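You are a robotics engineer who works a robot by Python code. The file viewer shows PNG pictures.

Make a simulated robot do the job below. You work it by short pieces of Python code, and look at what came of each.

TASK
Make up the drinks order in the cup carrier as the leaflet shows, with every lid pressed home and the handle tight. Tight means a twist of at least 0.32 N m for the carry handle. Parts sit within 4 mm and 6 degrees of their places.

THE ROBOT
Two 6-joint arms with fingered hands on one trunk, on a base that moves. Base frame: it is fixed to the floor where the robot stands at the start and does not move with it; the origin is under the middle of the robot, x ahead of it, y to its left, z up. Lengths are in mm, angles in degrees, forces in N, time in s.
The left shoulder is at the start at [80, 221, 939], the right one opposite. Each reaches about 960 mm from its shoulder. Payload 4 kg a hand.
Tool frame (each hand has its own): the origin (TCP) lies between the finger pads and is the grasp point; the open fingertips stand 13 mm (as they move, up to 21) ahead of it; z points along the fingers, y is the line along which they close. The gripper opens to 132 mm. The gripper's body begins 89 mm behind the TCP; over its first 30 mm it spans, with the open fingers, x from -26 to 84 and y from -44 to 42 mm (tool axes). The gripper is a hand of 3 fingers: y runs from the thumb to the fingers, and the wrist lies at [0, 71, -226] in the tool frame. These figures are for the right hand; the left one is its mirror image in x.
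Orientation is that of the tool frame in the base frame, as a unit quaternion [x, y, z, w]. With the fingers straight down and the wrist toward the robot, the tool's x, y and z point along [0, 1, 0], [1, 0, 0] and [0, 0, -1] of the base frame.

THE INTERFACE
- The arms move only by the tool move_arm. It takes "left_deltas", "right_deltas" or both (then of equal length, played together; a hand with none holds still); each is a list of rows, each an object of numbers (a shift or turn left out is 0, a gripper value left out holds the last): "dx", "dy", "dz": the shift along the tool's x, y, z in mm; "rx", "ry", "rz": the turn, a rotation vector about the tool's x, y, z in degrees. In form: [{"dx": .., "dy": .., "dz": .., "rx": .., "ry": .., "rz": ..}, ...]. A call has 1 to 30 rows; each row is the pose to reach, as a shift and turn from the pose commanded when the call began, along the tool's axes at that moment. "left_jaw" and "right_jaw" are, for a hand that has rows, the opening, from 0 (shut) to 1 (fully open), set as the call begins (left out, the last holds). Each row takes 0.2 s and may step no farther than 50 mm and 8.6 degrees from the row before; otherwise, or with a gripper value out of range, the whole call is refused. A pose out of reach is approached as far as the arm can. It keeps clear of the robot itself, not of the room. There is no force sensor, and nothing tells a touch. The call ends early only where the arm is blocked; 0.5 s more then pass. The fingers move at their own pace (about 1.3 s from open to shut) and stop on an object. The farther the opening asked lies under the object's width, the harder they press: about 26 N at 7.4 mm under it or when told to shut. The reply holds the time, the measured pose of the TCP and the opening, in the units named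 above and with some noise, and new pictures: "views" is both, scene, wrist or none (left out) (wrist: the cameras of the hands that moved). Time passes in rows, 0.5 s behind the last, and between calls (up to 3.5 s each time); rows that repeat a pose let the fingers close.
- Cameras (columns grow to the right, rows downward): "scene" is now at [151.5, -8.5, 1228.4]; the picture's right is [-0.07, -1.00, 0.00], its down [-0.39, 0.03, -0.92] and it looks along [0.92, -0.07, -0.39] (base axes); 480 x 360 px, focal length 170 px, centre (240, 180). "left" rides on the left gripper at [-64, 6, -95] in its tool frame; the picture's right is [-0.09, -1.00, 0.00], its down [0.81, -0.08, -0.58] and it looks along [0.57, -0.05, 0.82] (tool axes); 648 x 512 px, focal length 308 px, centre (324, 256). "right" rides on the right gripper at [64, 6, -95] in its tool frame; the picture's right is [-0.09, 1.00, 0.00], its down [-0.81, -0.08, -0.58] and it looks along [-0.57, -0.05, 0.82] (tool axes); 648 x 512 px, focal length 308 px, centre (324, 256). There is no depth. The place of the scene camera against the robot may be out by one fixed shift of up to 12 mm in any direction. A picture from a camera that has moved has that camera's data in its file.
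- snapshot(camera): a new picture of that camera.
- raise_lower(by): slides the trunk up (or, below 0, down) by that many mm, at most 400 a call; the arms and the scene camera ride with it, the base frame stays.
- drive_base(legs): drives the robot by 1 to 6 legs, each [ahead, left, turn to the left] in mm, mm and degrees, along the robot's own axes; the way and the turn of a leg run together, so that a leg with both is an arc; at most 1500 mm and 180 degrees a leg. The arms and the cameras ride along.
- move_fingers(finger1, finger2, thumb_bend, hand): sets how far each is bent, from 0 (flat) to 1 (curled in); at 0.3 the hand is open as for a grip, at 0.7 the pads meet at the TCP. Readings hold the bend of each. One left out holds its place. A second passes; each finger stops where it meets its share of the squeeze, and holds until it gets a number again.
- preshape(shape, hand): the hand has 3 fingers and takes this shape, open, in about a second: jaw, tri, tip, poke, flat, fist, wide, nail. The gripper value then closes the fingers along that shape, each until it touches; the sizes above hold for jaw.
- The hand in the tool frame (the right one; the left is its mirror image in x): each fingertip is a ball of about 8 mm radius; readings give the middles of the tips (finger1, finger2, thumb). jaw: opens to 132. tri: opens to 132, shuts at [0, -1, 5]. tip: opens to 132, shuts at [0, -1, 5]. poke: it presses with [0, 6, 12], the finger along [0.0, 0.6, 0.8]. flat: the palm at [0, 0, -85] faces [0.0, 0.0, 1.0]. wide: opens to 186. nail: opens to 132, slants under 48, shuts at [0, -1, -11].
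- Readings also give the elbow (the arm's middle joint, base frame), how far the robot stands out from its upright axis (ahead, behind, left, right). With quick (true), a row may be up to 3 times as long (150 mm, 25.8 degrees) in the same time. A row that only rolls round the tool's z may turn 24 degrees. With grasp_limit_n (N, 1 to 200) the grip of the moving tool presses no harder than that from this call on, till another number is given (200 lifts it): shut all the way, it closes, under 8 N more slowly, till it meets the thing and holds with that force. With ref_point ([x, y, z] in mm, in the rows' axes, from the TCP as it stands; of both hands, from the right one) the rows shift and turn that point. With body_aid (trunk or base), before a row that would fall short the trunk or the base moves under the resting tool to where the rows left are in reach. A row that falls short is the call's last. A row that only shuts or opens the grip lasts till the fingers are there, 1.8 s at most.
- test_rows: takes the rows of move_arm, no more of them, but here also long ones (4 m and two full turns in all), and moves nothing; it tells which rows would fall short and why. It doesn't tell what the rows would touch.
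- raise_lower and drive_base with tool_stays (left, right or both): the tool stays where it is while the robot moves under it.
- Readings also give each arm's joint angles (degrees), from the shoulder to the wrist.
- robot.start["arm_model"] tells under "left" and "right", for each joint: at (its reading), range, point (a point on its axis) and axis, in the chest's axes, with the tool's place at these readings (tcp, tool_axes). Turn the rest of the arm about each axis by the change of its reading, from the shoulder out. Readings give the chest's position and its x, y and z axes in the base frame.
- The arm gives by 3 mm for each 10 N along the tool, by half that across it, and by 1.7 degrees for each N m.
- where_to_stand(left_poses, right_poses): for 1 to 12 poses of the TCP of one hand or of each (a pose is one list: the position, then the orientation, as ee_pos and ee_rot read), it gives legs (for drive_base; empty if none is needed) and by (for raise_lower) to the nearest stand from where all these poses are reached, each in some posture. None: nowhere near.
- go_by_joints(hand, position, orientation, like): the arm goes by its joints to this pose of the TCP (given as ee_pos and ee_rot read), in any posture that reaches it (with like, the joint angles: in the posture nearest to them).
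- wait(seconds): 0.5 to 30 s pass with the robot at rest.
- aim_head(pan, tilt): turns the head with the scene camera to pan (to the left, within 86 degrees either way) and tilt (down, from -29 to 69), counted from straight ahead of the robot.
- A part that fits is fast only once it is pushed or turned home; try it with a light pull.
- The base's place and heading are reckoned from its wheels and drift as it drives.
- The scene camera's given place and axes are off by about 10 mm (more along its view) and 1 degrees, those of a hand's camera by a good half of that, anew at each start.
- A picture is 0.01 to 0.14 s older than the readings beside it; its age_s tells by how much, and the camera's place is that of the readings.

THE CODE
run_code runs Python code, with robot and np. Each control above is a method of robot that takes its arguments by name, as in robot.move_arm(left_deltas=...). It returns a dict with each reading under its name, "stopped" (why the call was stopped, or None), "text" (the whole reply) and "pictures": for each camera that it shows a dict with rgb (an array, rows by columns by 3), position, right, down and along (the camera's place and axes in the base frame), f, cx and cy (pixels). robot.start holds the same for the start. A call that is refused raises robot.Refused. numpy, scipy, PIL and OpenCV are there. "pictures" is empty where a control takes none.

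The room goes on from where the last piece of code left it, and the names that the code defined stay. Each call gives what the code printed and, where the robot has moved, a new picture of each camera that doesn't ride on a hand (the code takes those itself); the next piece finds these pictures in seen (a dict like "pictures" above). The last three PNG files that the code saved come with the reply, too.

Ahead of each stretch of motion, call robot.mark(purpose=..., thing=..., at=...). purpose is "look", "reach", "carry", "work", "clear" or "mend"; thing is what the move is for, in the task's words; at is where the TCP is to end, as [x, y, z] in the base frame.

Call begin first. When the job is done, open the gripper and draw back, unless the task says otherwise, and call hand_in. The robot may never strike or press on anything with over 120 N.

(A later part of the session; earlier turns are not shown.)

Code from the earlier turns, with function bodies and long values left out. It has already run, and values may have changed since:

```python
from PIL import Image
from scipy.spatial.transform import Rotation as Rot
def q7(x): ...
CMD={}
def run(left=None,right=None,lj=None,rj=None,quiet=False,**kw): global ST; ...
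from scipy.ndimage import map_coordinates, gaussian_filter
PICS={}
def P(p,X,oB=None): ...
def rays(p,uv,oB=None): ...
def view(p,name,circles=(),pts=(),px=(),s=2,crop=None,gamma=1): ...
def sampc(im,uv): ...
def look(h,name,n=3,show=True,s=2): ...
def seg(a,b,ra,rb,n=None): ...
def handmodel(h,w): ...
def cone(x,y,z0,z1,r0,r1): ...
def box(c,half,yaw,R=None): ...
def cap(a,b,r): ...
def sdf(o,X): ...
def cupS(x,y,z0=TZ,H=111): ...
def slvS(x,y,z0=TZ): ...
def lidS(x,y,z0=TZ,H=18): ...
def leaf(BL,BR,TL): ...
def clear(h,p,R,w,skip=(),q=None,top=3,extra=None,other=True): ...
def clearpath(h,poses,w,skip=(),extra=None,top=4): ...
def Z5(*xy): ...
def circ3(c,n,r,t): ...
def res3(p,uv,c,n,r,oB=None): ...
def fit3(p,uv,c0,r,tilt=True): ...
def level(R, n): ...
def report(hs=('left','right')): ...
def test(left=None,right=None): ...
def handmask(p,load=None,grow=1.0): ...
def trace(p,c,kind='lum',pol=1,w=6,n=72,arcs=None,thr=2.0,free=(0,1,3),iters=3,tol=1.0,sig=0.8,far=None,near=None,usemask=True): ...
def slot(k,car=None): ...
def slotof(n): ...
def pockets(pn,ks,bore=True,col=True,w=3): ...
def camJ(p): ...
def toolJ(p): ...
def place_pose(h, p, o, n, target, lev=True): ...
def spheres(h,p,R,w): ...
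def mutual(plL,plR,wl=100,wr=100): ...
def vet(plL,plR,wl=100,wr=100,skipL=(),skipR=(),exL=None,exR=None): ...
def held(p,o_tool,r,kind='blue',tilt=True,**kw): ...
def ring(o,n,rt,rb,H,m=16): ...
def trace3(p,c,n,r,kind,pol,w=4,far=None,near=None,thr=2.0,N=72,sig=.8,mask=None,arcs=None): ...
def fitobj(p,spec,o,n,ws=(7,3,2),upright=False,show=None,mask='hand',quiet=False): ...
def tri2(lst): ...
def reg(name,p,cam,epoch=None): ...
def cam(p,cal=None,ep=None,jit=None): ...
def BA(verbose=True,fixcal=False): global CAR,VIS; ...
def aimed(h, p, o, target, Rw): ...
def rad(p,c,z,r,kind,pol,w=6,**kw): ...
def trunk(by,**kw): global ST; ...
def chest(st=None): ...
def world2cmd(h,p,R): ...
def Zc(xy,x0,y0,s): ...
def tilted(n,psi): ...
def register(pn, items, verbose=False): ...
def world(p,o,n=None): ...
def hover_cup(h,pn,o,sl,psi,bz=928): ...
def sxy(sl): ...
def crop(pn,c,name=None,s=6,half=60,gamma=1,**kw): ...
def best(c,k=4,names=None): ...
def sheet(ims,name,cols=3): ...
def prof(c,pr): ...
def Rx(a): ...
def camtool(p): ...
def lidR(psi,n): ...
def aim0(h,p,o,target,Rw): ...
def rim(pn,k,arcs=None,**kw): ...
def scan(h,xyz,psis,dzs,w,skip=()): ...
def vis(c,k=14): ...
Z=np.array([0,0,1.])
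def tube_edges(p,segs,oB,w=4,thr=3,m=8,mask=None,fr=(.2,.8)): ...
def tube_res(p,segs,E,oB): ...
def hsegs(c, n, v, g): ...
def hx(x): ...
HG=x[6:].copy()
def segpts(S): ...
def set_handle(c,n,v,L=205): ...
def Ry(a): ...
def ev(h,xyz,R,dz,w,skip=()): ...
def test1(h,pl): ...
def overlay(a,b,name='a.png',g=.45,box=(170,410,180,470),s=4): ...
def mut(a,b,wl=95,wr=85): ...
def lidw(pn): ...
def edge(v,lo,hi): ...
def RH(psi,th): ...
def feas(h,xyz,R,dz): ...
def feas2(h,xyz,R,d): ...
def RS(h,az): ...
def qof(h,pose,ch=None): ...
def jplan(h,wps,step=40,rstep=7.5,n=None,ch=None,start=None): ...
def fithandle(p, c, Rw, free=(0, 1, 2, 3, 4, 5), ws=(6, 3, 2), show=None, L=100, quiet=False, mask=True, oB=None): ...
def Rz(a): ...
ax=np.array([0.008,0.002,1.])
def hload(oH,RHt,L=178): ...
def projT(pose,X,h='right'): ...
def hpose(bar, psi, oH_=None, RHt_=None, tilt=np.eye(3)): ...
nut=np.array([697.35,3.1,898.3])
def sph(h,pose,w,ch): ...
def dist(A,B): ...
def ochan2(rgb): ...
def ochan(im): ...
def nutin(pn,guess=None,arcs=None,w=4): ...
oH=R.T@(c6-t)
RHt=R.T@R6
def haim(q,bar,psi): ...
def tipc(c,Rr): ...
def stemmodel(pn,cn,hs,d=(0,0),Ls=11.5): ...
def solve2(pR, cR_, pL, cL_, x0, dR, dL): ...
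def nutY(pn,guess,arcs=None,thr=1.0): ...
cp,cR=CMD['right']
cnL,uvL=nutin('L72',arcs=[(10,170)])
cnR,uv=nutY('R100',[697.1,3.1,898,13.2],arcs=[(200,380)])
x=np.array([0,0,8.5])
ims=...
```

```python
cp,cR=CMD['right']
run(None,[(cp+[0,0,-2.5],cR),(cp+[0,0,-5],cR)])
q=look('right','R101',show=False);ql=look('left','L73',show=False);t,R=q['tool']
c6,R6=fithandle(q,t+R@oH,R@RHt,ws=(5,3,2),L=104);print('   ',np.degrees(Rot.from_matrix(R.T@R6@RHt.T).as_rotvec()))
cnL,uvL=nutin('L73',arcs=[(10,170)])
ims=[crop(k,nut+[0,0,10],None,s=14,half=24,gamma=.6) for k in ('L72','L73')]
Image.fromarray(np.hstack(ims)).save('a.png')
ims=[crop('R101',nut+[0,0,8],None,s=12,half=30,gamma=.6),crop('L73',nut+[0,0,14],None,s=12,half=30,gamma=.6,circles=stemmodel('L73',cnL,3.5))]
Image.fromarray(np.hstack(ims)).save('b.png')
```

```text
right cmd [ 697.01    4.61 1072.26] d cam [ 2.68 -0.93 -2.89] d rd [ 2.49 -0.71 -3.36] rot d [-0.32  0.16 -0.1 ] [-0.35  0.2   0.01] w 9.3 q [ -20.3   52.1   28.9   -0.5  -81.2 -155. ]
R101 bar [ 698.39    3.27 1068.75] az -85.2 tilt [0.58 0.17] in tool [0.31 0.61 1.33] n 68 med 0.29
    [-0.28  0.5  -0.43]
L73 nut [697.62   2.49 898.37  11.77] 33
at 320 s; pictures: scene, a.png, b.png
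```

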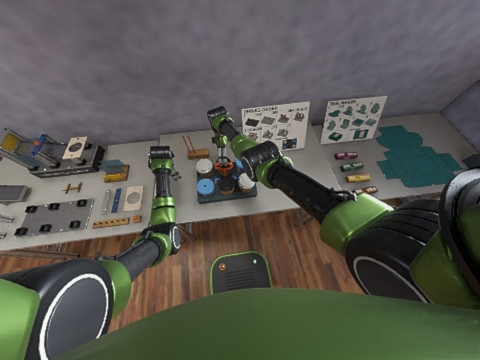

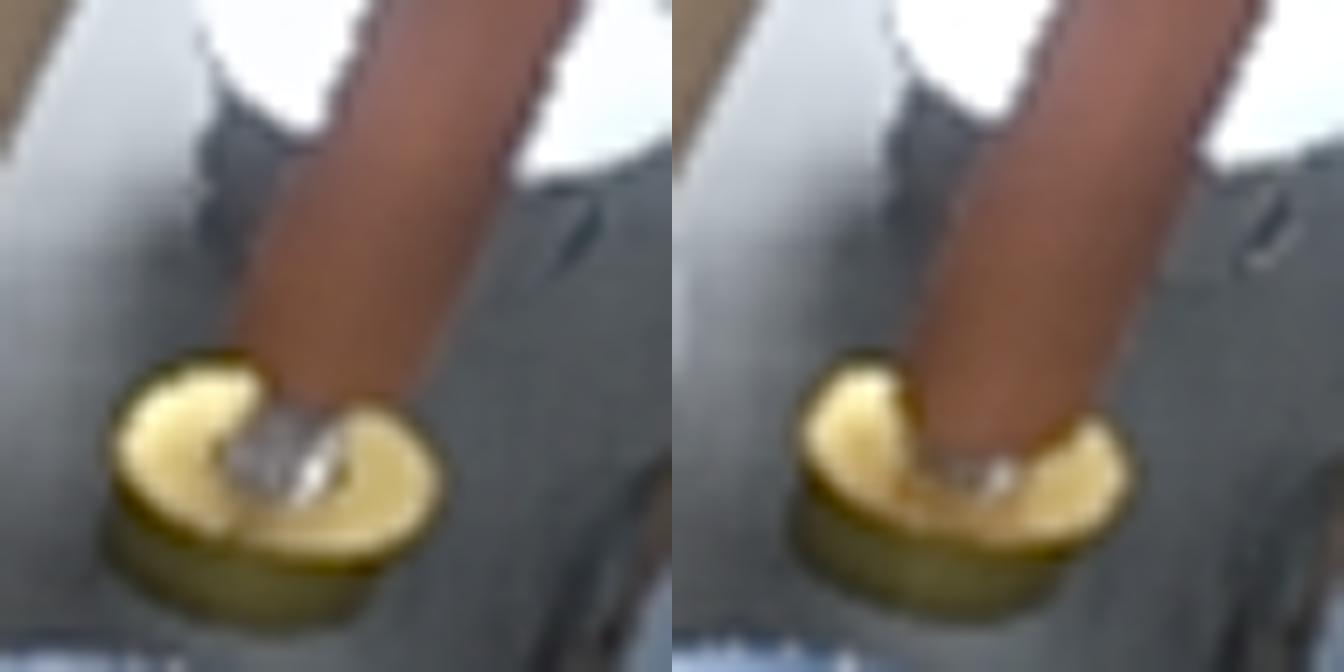

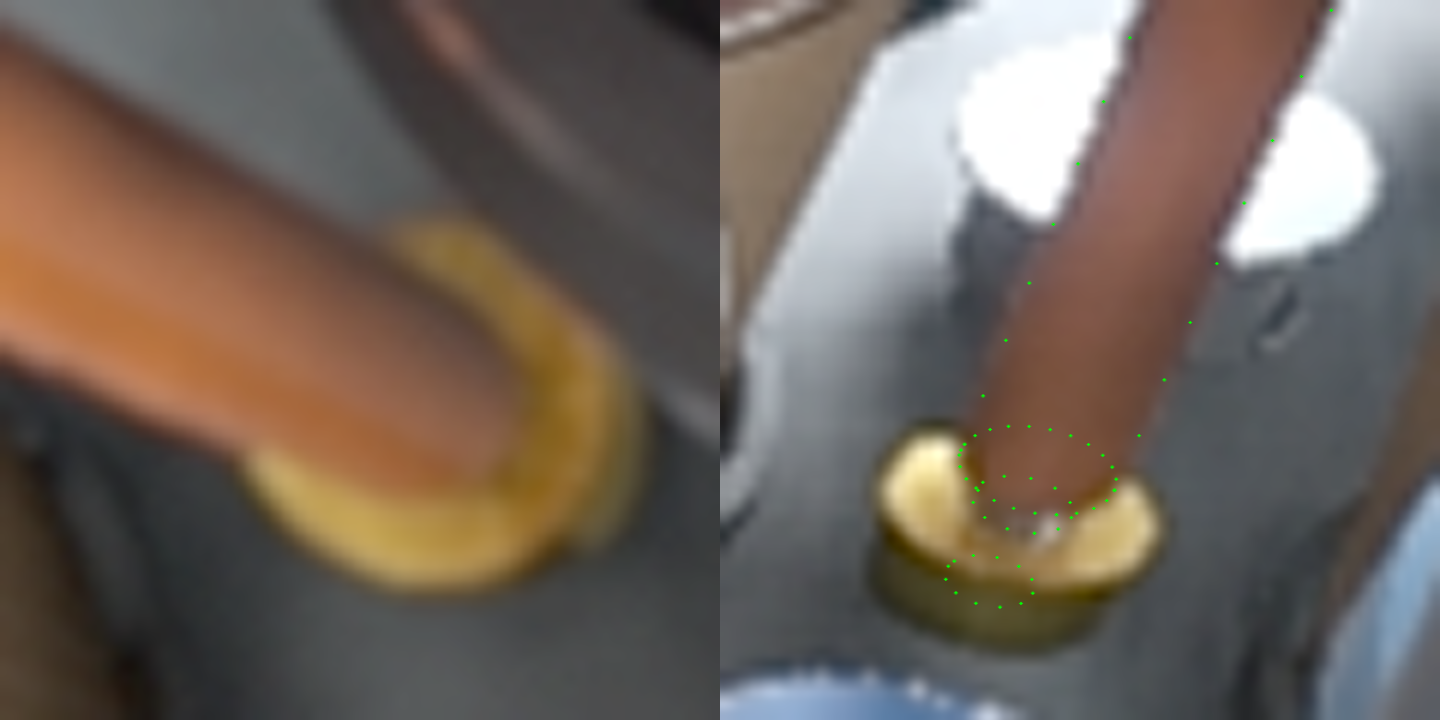

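```python
cp,cR=CMD['right']
run(None,[(cp+[-0.6,0,-2],cR),(cp+[-1.0,0,-3.5],cR)])
q=look('right','R102',show=False);ql=look('left','L74',show=False);t,R=q['tool']
c6,R6=fithandle(q,t+R@oH,R@RHt,ws=(5,3,2),L=104,show='b.png');print('   ',np.degrees(Rot.from_matrix(R.T@R6@RHt.T).as_rotvec()))
def lcrop(k): return view(PICS[k],None,crop=(452,118,500,166),s=10,gamma=.6)
Image.fromarray(np.hstack([lcrop(k) for k in ('L72','L73','L74')])).save('a.png')
```

```text
right cmd [ 696.01    4.61 1068.76] d cam [ 3.45 -0.87  0.03] d rd [3.09 0.09 0.24] rot d [-0.27  0.03 -0.09] [-0.22  0.02 -0.12] w 9.6 q [ -20.3   52.1   28.7   -0.5  -80.9 -155. ]
R102 bar [ 698.6     3.13 1069.07] az -85.1 tilt [0.51 0.29] in tool [0.56 0.87 0.37] n 66 med 0.25
    [-0.36  0.72 -0.4 ]
at 321 s; pictures: scene, b.png, a.png
```

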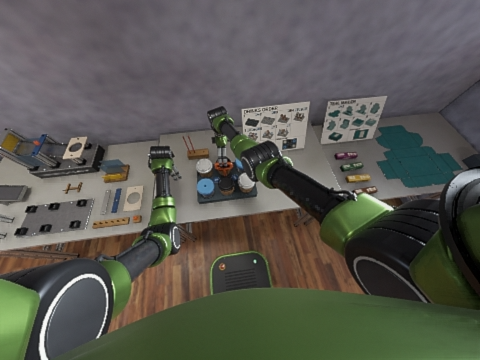

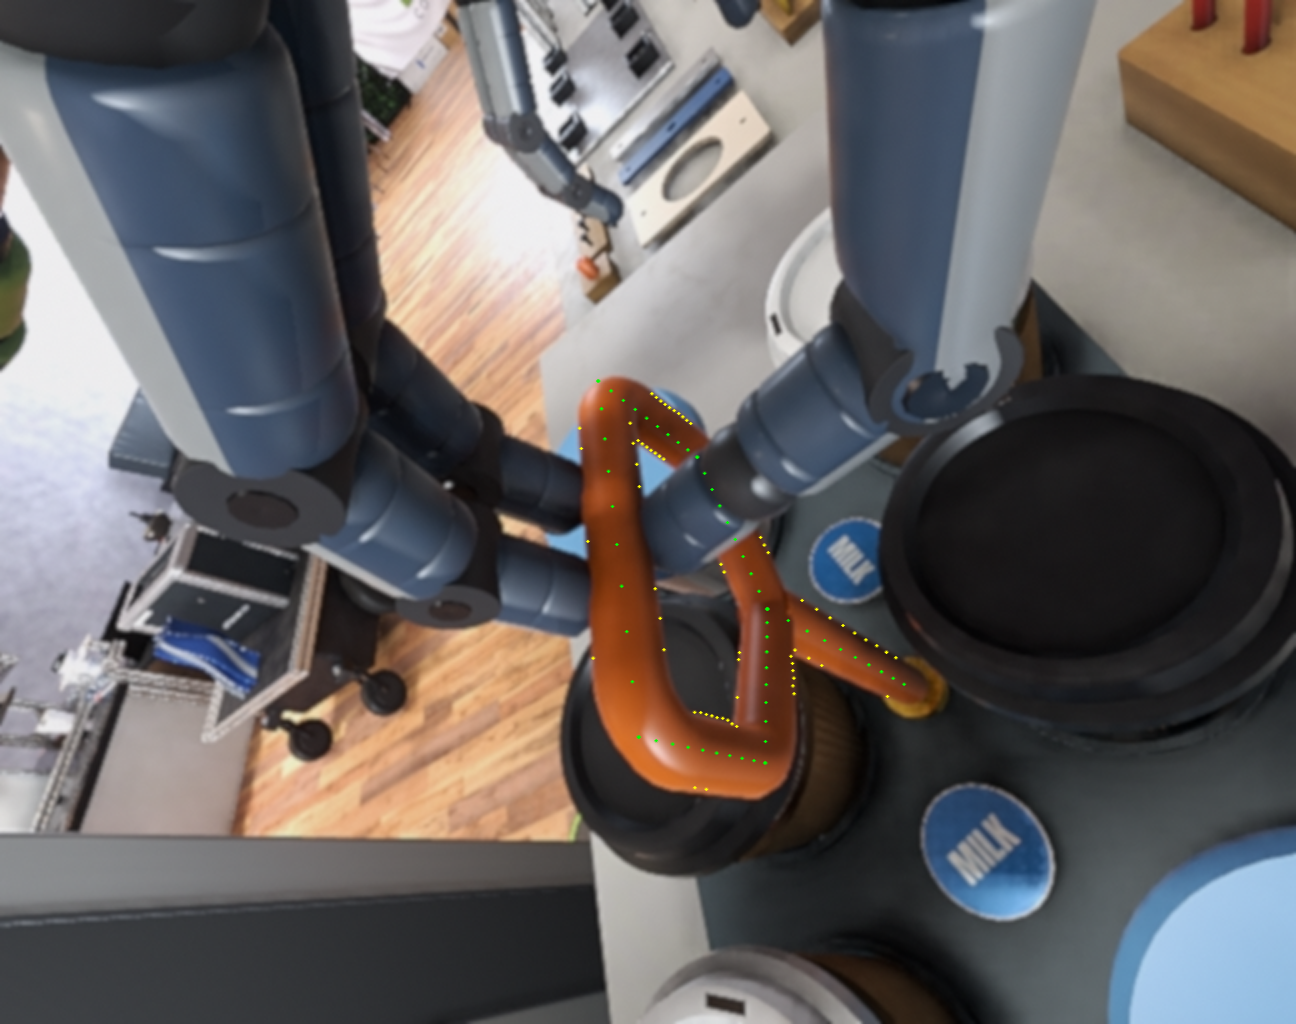

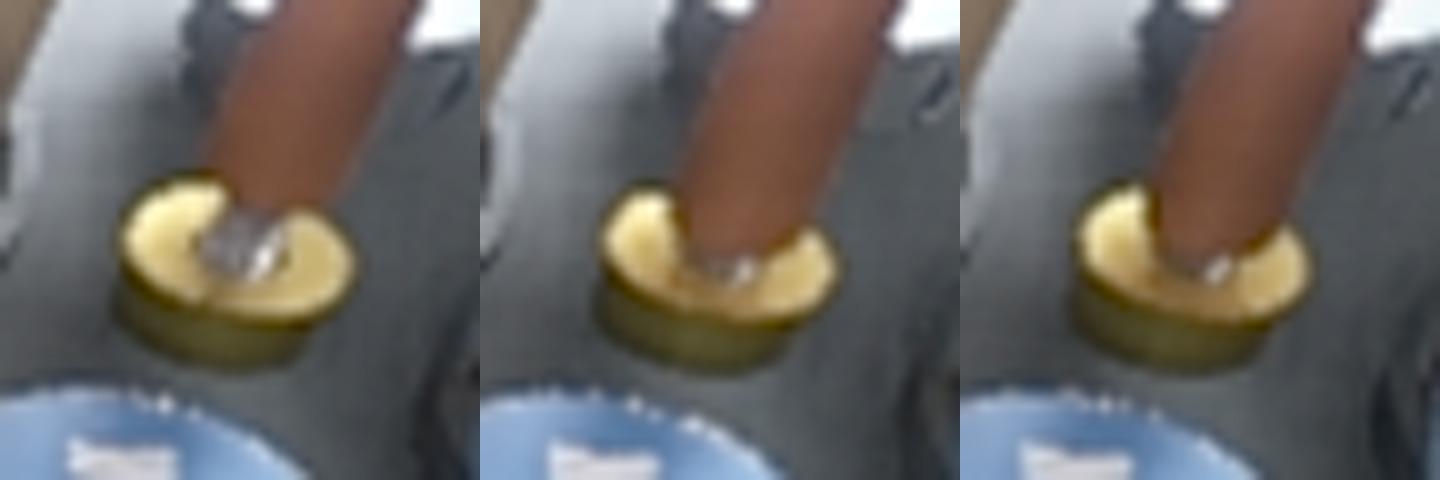

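```python
oP=np.array([0.6,0.7,1.3]);cp,cR=CMD['right'];piv0=cp+cR@oP;print(piv0)
def turnrows(ang,piv1,step=8.0,o=None):
    o=oP if o is None else o;cp,cR=CMD['right'];p0=cp+cR@o;n=int(np.ceil(abs(ang)/step+0.8));v=np.ones(n);v[0]=.6;v[-1]=.6;s=np.cumsum(v)/v.sum();out=[]
    for u in s:
        Rr=Rz(ang*u)@cR;out.append((p0+(np.array(piv1)-p0)*u-Rr@o,Rr))
    return out
pl=turnrows(-120,[695.7,3.5,piv0[2]+0.3]);print(len(pl),vet(None,pl,wl=95,wr=10))
run(None,pl)
def hstat(nR,nL,show='b.png'):
    q=look('right',nR,show=False);ql=look('left',nL,show=False);t,R=q['tool']
    c6,R6=fithandle(q,t+R@oH,R@RHt,ws=(8,5,3,2),L=104,show=show);print('   twist in hand',np.degrees(Rot.from_matrix(R6@(R@RHt).T).as_rotvec()),q['tips'].tolist());return c6,R6
c6,R6=hstat('R103','L75')
Image.fromarray(np.hstack([lcrop(k) for k in ('L74','L75')])).save('a.png')
```

```text
[ 694.69    3.91 1068.22]
right rows 16 worst err 0.0 min margin 10.4
right clearance [(68.5, 'lBM', 'thumbT', 0), (68.8, 'lFM', 'thumbT', 15), (79.4, 'lFR', 'thumbM', 14), (79.8, 'cBM', 'thumbT', 0)]
between arms (np.float64(169.4), 0)
16 True
right cmd [ 695.64    2.   1069.06] d cam [ 1.77  0.58 -0.59] d rd [-0.24 -0.   -1.66] rot d [-0.1  -0.4   0.02] [-0.23 -0.46 -0.01] w 9.6 q [ -18.4   17.7   87.5   -0.1 -104.8  -37.1]
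R103 bar [ 691.39    1.46 1077.92] az 161.6 tilt [-3.05 -0.74] in tool [ 4.89  3.31 -9.58] n 51 med 0.18
   twist in hand [ 0.61 -2.36  7.36] [[12.5, 11.0, 4.0], [-12.0, 12.5, 5.8], [-0.3, -12.1, 3.1]]
at 325 s; pictures: scene, b.png, a.png
```

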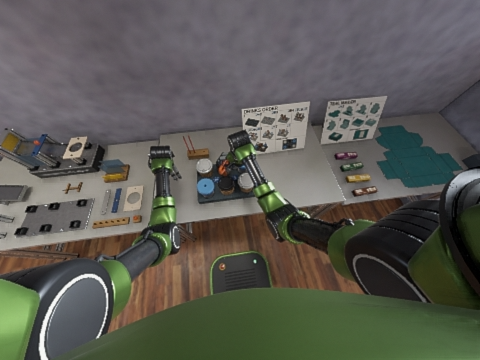

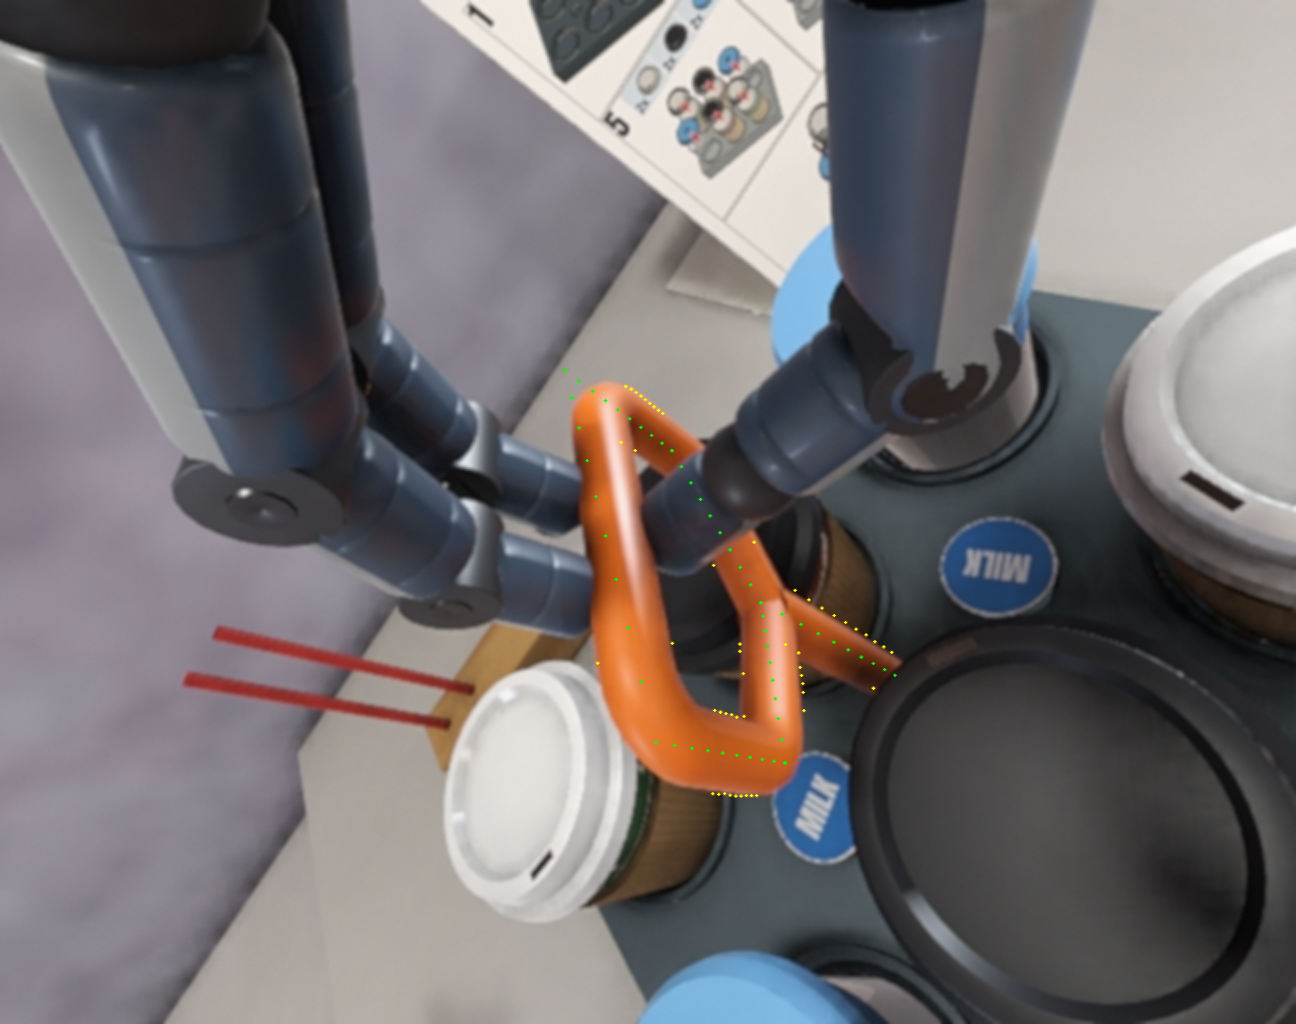

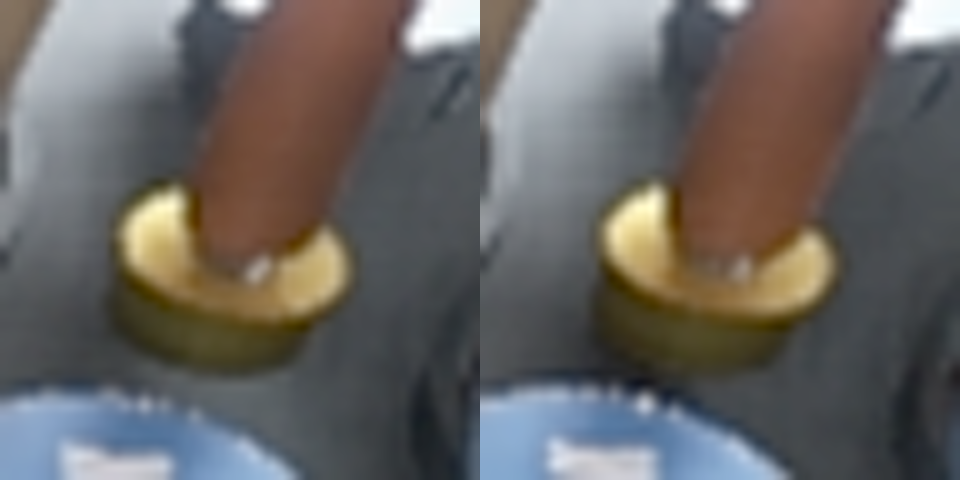

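```python
def fitnut(pn,az0,span=40,show=None,z0=1067.5):
    p=PICS[pn];oB=cam(p);a=p['rgb'].astype(float);m=handmask(p)
    org=gaussian_filter(((a[...,0]-a[...,2])/(a.sum(2)+40)>.24)&((a[...,0]-a[...,1])/(a.sum(2)+40)>.15),1.5,output=float)
    best=[]
    for az in np.arange(az0-span,az0+span+.1,2):
        c=np.array([697.3,3.2,z0]);S=hsegs(c,Z,Rz(az)[:,0],HG);X=np.vstack([np.linspace(s[0],s[1],14)[1:-1] for s in S[:5]]);uv=P(p,X,oB)
        ok=(uv[:,0]>1)&(uv[:,0]<646)&(uv[:,1]>1)&(uv[:,1]<510);best.append((sampc(org[...,None],uv[ok])[...,0].sum(),az))
    b=np.array(best);w=np.clip(b[:,0]-b[:,0].max()*.95,0,None);az=(w*b[:,1]).sum()/w.sum()
    c,Rr=fithandle(p,c,Rz(az),free=(0,1,5),ws=(5,3),L=104,quiet=True)
    c,Rr=fithandle(p,c,Rr,free=(0,1,2,5),ws=(3,2),L=104,show=show)
    R=p['tool'][1];azh=np.degrees(np.arctan2(R[1,0],R[0,0]));az=np.degrees(np.arctan2(Rr[1,0],Rr[0,0]));print('   hand x az %.1f  lag %.1f'%(azh,(az-azh+90)%180-90))
    return c,az
fitnut('R102',-85);fitnut('R103',158,show='b.png')
```

```text
R102 bar [ 697.24    3.63 1066.82] az -85.9 tilt [0. 0.] in tool [-0.06  0.43  2.94] n 68 med 0.42
   hand x az -86.0  lag 0.1
R103 bar [ 694.14    2.23 1069.84] az 161.3 tilt [0. 0.] in tool [ 2.79 -0.46 -2.18] n 37 med 0.15
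   hand x az 154.1  lag 7.2
at 325 s; pictures: b.png
```

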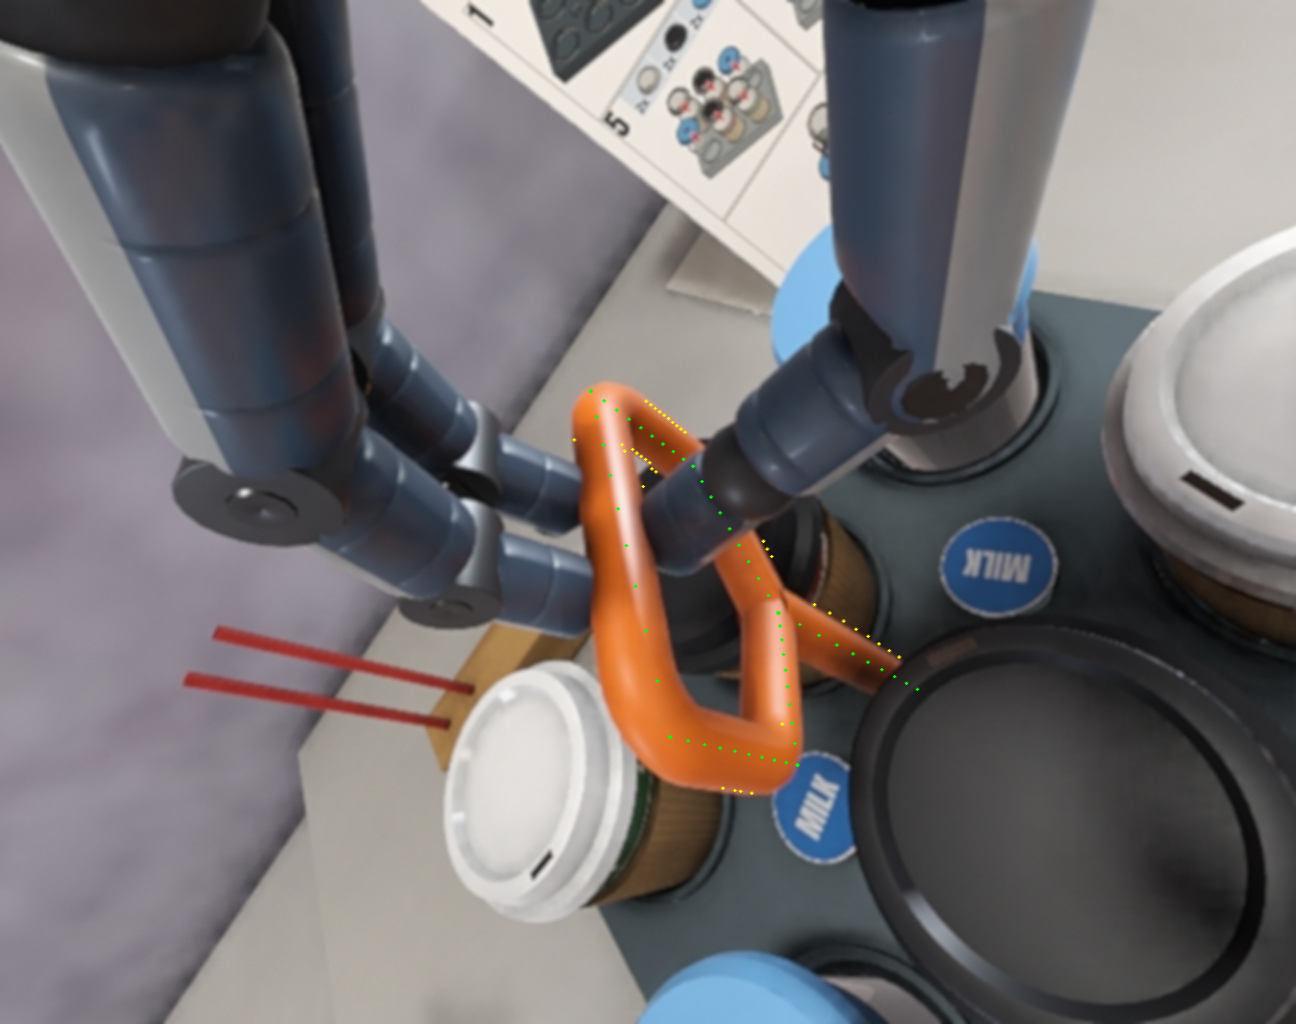

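```python
from scipy.optimize import minimize
from scipy import ndimage as ndi
def omask(p):
    a=p['rgb'].astype(float);S=a.sum(2)+40
    m=((a[...,0]-a[...,2])/S>.13)&((a[...,0]-a[...,1])/S>.105)&(a[...,0]>70)
    return ndi.binary_fill_holes(m)&ndi.binary_closing(m,iterations=4)
def loopsegs(c,az,Rt=np.eye(3)):
    Rr=Rt@Rz(az);v=Rr[:,0];n=Rr[:,2];w,ls,lf=HG[:3];k=6.
    pts=[c-n*lf,c-v*w-n*ls,c-v*w-n*k*1.6,c-v*(w-k*.5)-n*k*.5,c-v*(w-k*1.6),c+v*(w-k*1.6),c+v*(w-k*.5)-n*k*.5,c+v*w-n*k*1.6,c+v*w-n*ls,c-n*lf]
    return [(a,b,5.9) for a,b in zip(pts[:-1],pts[1:])]+[(c-n*lf,c-n*100,6.7)]
def fitsil(pn,az0,c=(697.3,3.2,1067),span=30,show=None,sig=(2,2,1.5)):
    p=PICS[pn];oB=cam(p);M=omask(p);c=np.array(c,float)
    yy,xx=np.mgrid[0:512:2,0:648:2];uv=np.c_[xx.ravel()+.5,yy.ravel()+.5];o,D=rays(p,uv,oB);D=D/np.linalg.norm(D,axis=1)[:,None];Mv=M[yy.ravel(),xx.ravel()]
    a=p['rgb'].astype(float)[yy.ravel(),xx.ravel()];fing=(a[:,2]>a[:,0]+6)&(handmask(p)[yy.ravel(),xx.ravel()]>0)
    def sd(S,D):
        out=np.full(len(D),1e9)
        for A,B,r in S:
            e=B-A;w=A-o;De=D@e;Dw=D@w;ee=e@e;t_=np.clip((De*Dw-w@e)/np.maximum(ee-De**2,1e-6),0,1);X=w+t_[:,None]*e
            out=np.minimum(out,np.sqrt(np.maximum((X**2).sum(1)-((X*D).sum(1))**2,0))-r)
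        return out
    near=np.min([sd(loopsegs(c,az),D) for az in np.linspace(az0-span,az0+span,7)],0)<9;k=near&~fing;D=D[k];Mv=Mv[k]
    def cost(x): 
        s=1/(1+np.exp(np.clip(sd(loopsegs(c+x[:3],x[3]),D)/.5,-30,30)));return (s*(1-2.*Mv)).sum()+((x[:3]/np.array(sig))**2).sum()*6
    az=min(np.arange(az0-span,az0+span+.1,2),key=lambda az:cost(np.r_[0,0,0,az]))
    x=minimize(cost,np.r_[0,0,0,az],method='Nelder-Mead',options=dict(initial_simplex=np.r_[0,0,0,az]+np.vstack([np.zeros(4),np.eye(4)*1.5]),xatol=.03,fatol=.1)).x
    t,R=p['tool'];azh=np.degrees(np.arctan2(R[1,0],R[0,0]));print(pn,'bar',c+x[:3],'az %.1f hand x az %.1f lag %.1f'%(x[3],azh,(x[3]-azh+90)%180-90),'in tool',R.T@(c+x[:3]-t))
    if show:
        s=sd(loopsegs(c+x[:3],x[3]),D);view(p,show,px=[uv[k][np.abs(s)<.3]])
    return c+x[:3],x[3]
fitsil('R102',-85);fitsil('R103',158,show='b.png');
```

```text
R102 bar [ 697.09    2.53 1067.42] az -85.9 hand x az -86.0 lag 0.1 in tool [1.03 0.98 2.63]
R103 bar [ 697.32    4.66 1067.64] az 157.9 hand x az 154.1 lag 3.8 in tool [0.99 0.87 1.82]
at 325 s; pictures: b.png
```

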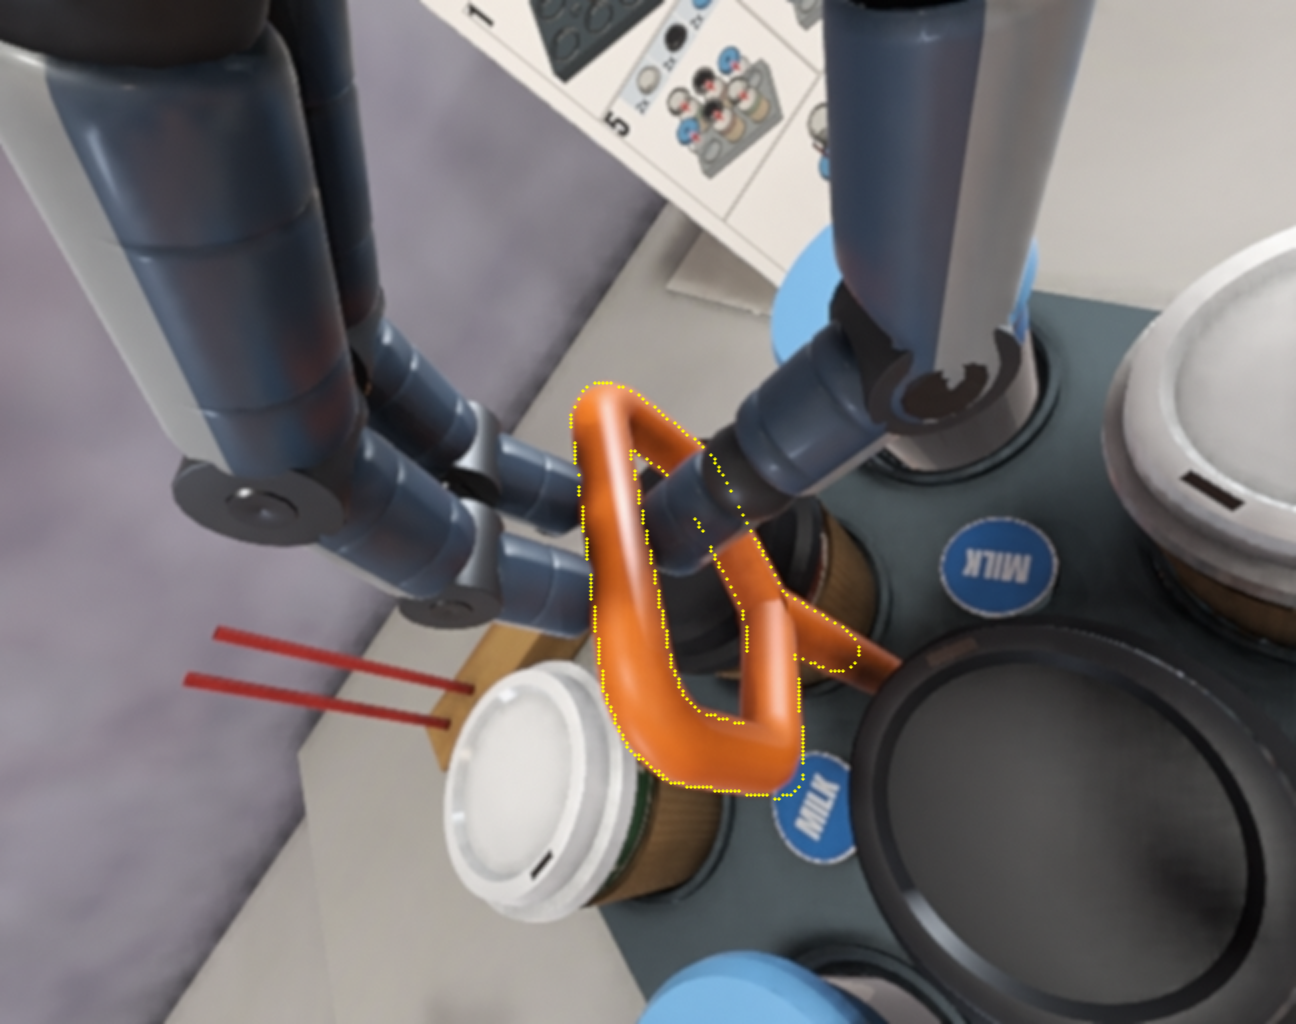

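```python
cp,cR=CMD['right'];piv=cp+cR@oP
pl=turnrows(-120,[696.0,3.3,piv[2]-1.0]);print(len(pl),vet(None,pl,wl=95,wr=10))
run(None,pl)
q=look('right','R104',show=False);ql=look('left','L76',show=False)
cH,azH=fitsil('R104',38,show='b.png');print(q['tips'].tolist())
Image.fromarray(np.hstack([lcrop(k) for k in ('L74','L75','L76')])).save('a.png')
```

```text
right rows 16 worst err 0.0 min margin 9.3
right clearance [(67.4, 'lFM', 'thumbT', 7), (71.9, 'lBM', 'thumbT', 15), (79.4, 'cFM', 'thumbT', 8), (79.8, 'lFR', 'thumbP', 0)]
between arms (np.float64(53.1), 15)
16 True
right cmd [ 694.73    4.1  1068.06] d cam [ 1.52  0.88 -0.39] d rd [ 0.27  1.1  -0.56] rot d [-0.44 -0.25 -0.14] [-0.37 -0.24 -0.03] w 9.6 q [-33.5  31.3  66.2  -0.6 -97.1  98.1]
R104 bar [ 698.14    3.76 1066.68] az 37.7 hand x az 33.9 lag 3.8 in tool [0.88 0.92 2.1 ]
[[12.5, 11.0, 4.0], [-12.0, 12.5, 5.8], [-0.3, -12.1, 3.1]]
at 328 s; pictures: scene, b.png, a.png
```

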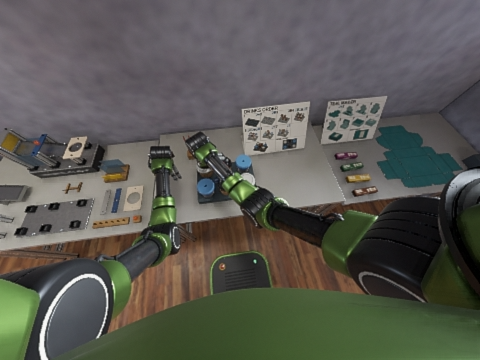

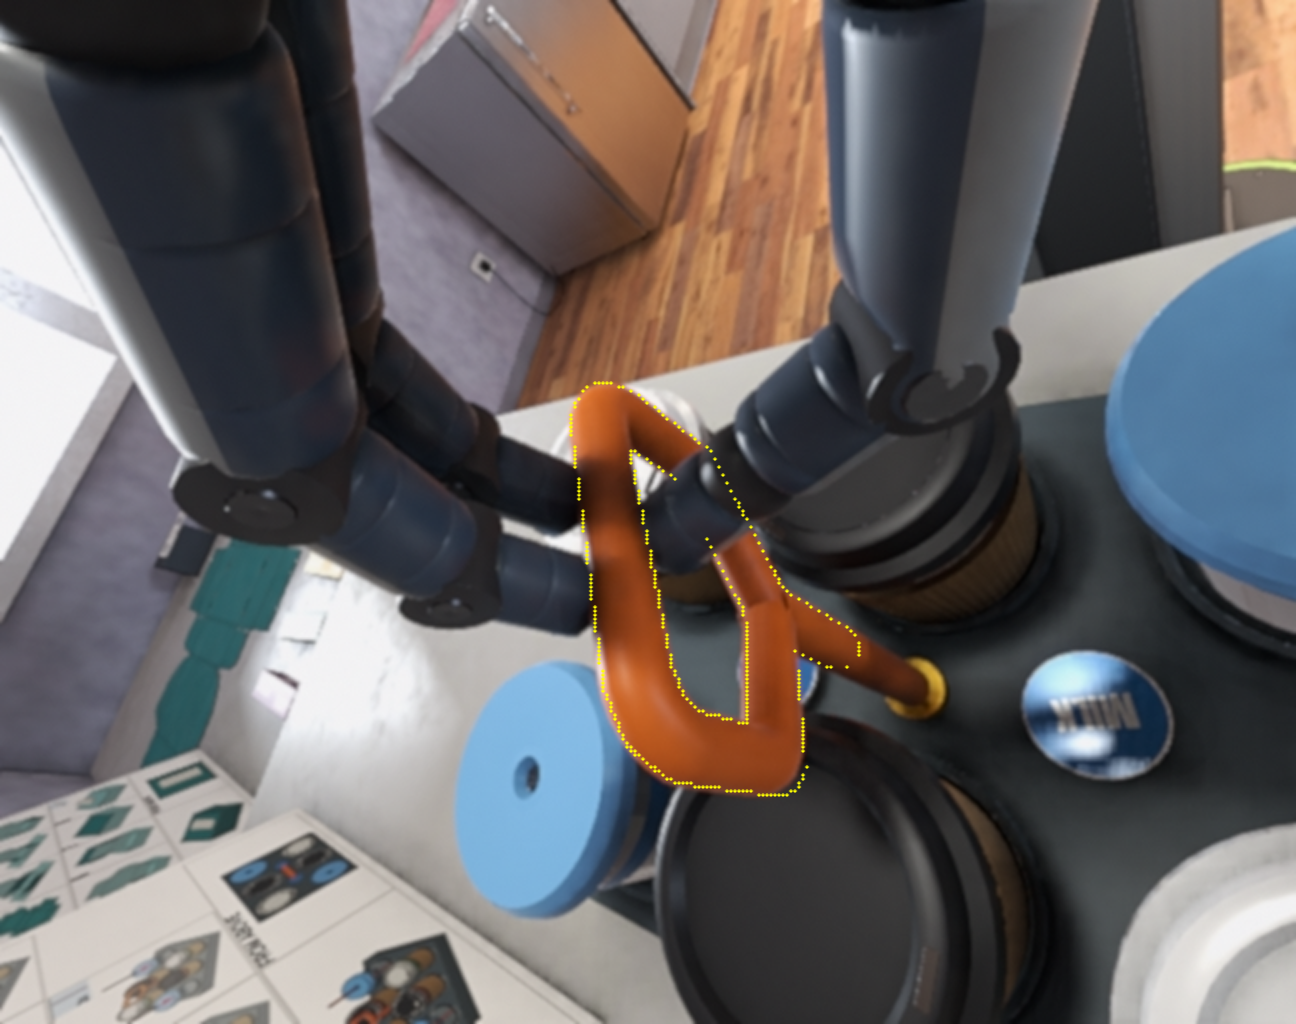

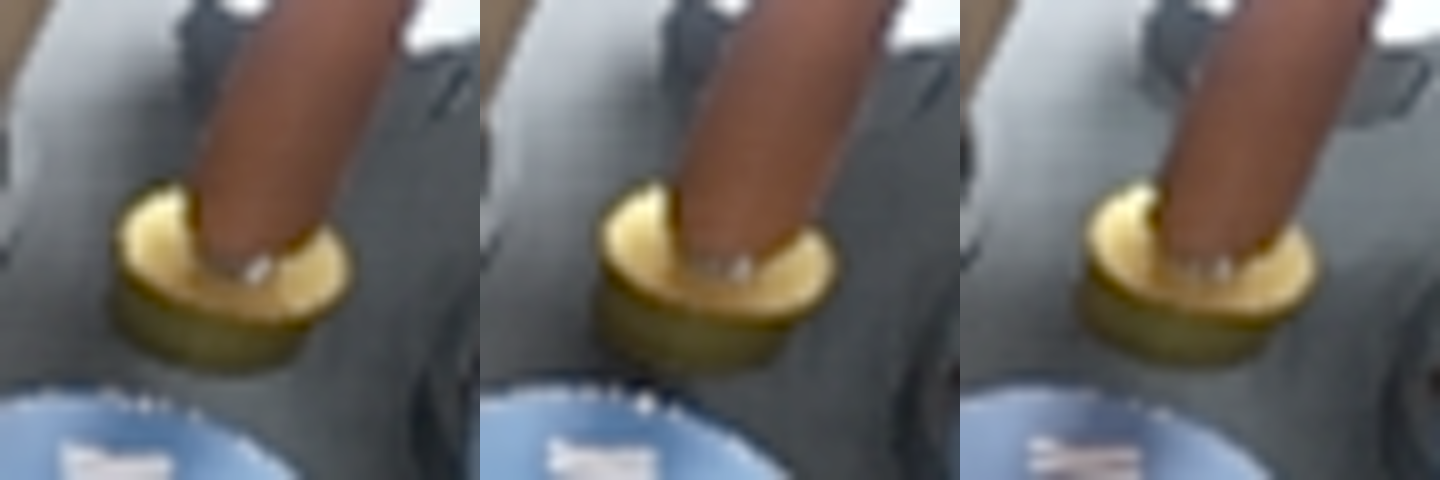

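```python
cp,cR=CMD['right'];piv=cp+cR@oP
pl=turnrows(-66,[696.0,3.3,piv[2]-0.3]);print(len(pl),vet(None,pl,wl=95,wr=10),np.round(qof('right',pl[-1])))
if test1('right',pl)=='ok':
    run(None,pl)
    q=look('right','R105',show=False);ql=look('left','L77',show=False)
    cH,azH=fitsil('R105',-24,show='b.png');print(q['tips'].tolist())
    Image.fromarray(np.hstack([lcrop(k) for k in ('L74','L76','L77')])).save('a.png')
```

```text
right rows 10 worst err 0.0 min margin 13.8
right clearance [(68.1, 'lFM', 'thumbT', 0), (68.5, 'lBM', 'thumbT', 9), (78.8, 'lBL', 'thumbP', 7), (79.3, 'cBM', 'thumbT', 9)]
between arms (np.float64(44.8), 2)
10 True [-28.  56.   0.  20.  -0. -76. 158.]
right cmd [ 696.21    4.78 1067.76] d cam [ 1.96  0.08 -0.27] d rd [ 0.59  0.32 -1.16] rot d [-0.25 -0.28 -0.27] [-0.29 -0.29 -0.24] w 9.8 q [-27.7  52.7  27.3  -0.6 -79.8 158.7]
R105 bar [ 698.05    2.59 1067.26] az -28.7 hand x az -32.2 lag 3.5 in tool [1.1  1.36 1.47]
[[12.5, 11.0, 4.0], [-12.0, 12.5, 5.8], [-0.3, -12.1, 3.1]]
at 331 s; pictures: scene, b.png, a.png
```

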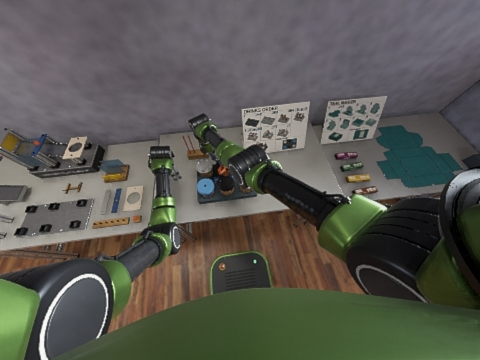

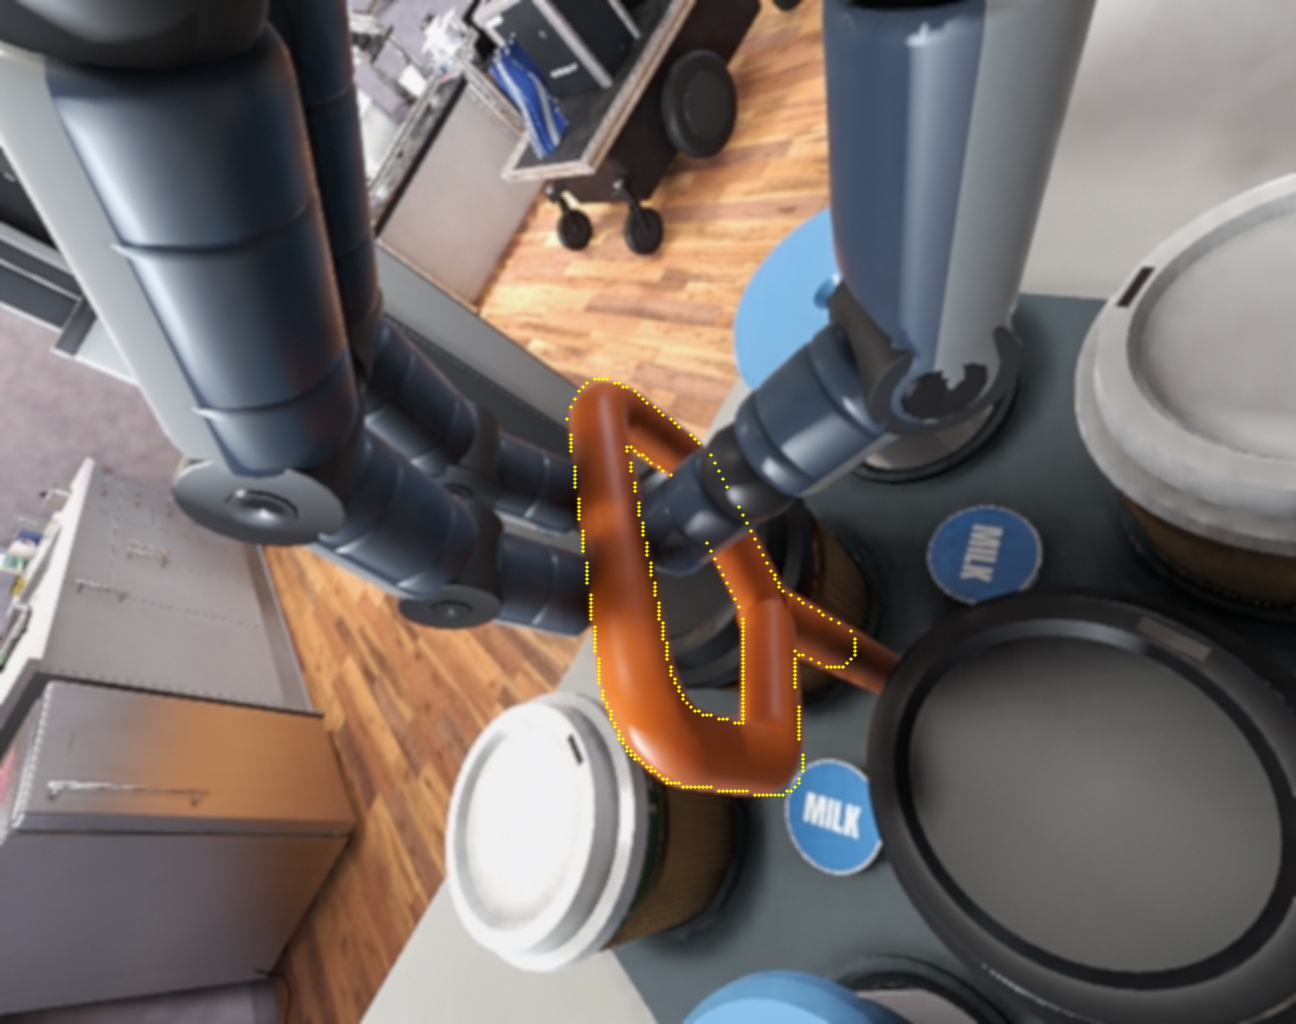

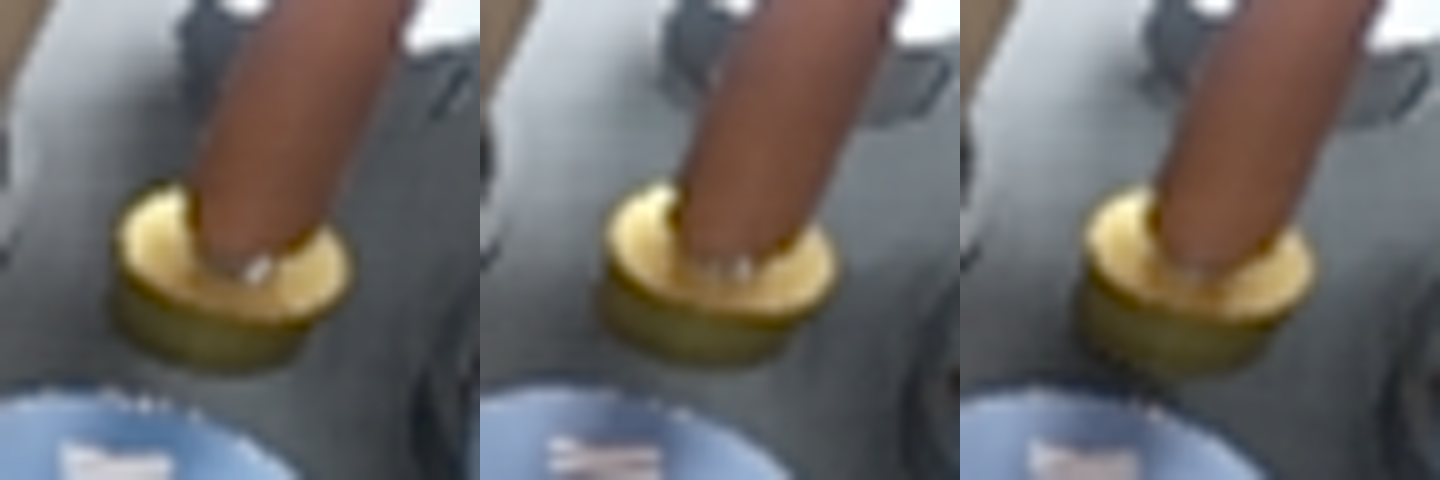

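```python
def gapprof(pn):
    p=PICS[pn];cn,uv=trace(p,np.array([697.9,3.3,898.37,11.77]),kind='lin',pol=1,w=4,free=(0,1),thr=1.0,usemask=False,arcs=[(5,190)])
    o=cam(p)[0];d=(o-cn[:3])*[1,1,0];d/=np.linalg.norm(d);s=np.cross(d,Z);hs=np.arange(-6,14,.25)
    a=p['rgb'].astype(float);red=gaussian_filter((a[...,0]-a[...,1])/(a.sum(2)+10),.5);lum=gaussian_filter(a[...,1],.5);pr=0;pl=0
    for th in (-35,-18,0,18,35):
        X=cn[:3]+6.7*(d*np.cos(np.radians(th))+s*np.sin(np.radians(th)))+hs[:,None]*Z;u=P(p,X);pr=pr+sampc(red[...,None],u)[...,0]/5;pl=pl+sampc(lum[...,None],u)[...,0]/5
    return hs,pr,pl
import matplotlib;matplotlib.use('Agg');import matplotlib.pyplot as plt
fig,ax=plt.subplots(2,1,figsize=(10,9))
for pn in ('L72','L73','L74','L75','L76','L77'):
    hs,pr,pl_=gapprof(pn);ax[0].plot(hs,pr,label=pn);ax[1].plot(hs,pl_)
ax[0].legend();ax[0].grid();ax[1].grid();fig.savefig('a.png',dpi=90)
```

```text
Traceback (most recent call last):
  File "code247", line 8, in <module>
    import matplotlib;matplotlib.use('Agg');import matplotlib.pyplot as plt
    ^^^^^^^^^^^^^^^^^
ModuleNotFoundError: No module named 'matplotlib'
at 331 s; pictures: none, as the robot has not moved
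```

```python
for pn in ('L72','L73','L74','L75','L76','L77'):
    hs,pr,pl_=gapprof(pn)
    k=np.where((pl_[:-1]>0)&True)[0];lo=pl_[-8:].mean();i0=np.argmin(np.abs(hs+1))
    print(pn,'red',np.round(pr[12:64:4]*100).astype(int),' G',np.round(pl_[12:64:4]).astype(int))
print(hs[12:64:4])
Image.fromarray(np.vstack([np.hstack([view(PICS[k],None,crop=(460,130,492,156),s=15,gamma=.6) for k in ks]) for ks in (('L72','L73','L74'),('L75','L76','L77'))])).save('a.png')
```

```text
L72 red [ 9  9  9  8  6  5  4  4  4  4  6 10 17]  G [77 94 95 91 88 90 94 97 93 91 87 71 51]
L73 red [14 14 14 13 12 12 15 20 24 25 25 25 25]  G [60 70 70 70 68 63 54 42 38 38 38 38 38]
L74 red [15 15 16 14 13 13 16 20 24 25 25 25 25]  G [52 60 60 59 57 55 48 38 34 34 33 33 33]
L75 red [16 16 17 15 14 15 19 22 25 26 25 25 25]  G [51 60 60 59 56 50 42 37 35 35 36 36 35]
L76 red [15 15 16 15 15 17 20 23 24 24 24 24 24]  G [54 61 60 58 55 46 39 35 34 34 34 35 35]
L77 red [16 17 18 18 18 20 23 24 25 25 25 25 25]  G [47 54 52 49 45 38 34 34 34 35 35 36 35]
[-3. -2. -1.  0.  1.  2.  3.  4.  5.  6.  7.  8.  9.]
at 331 s; pictures: a.png
```

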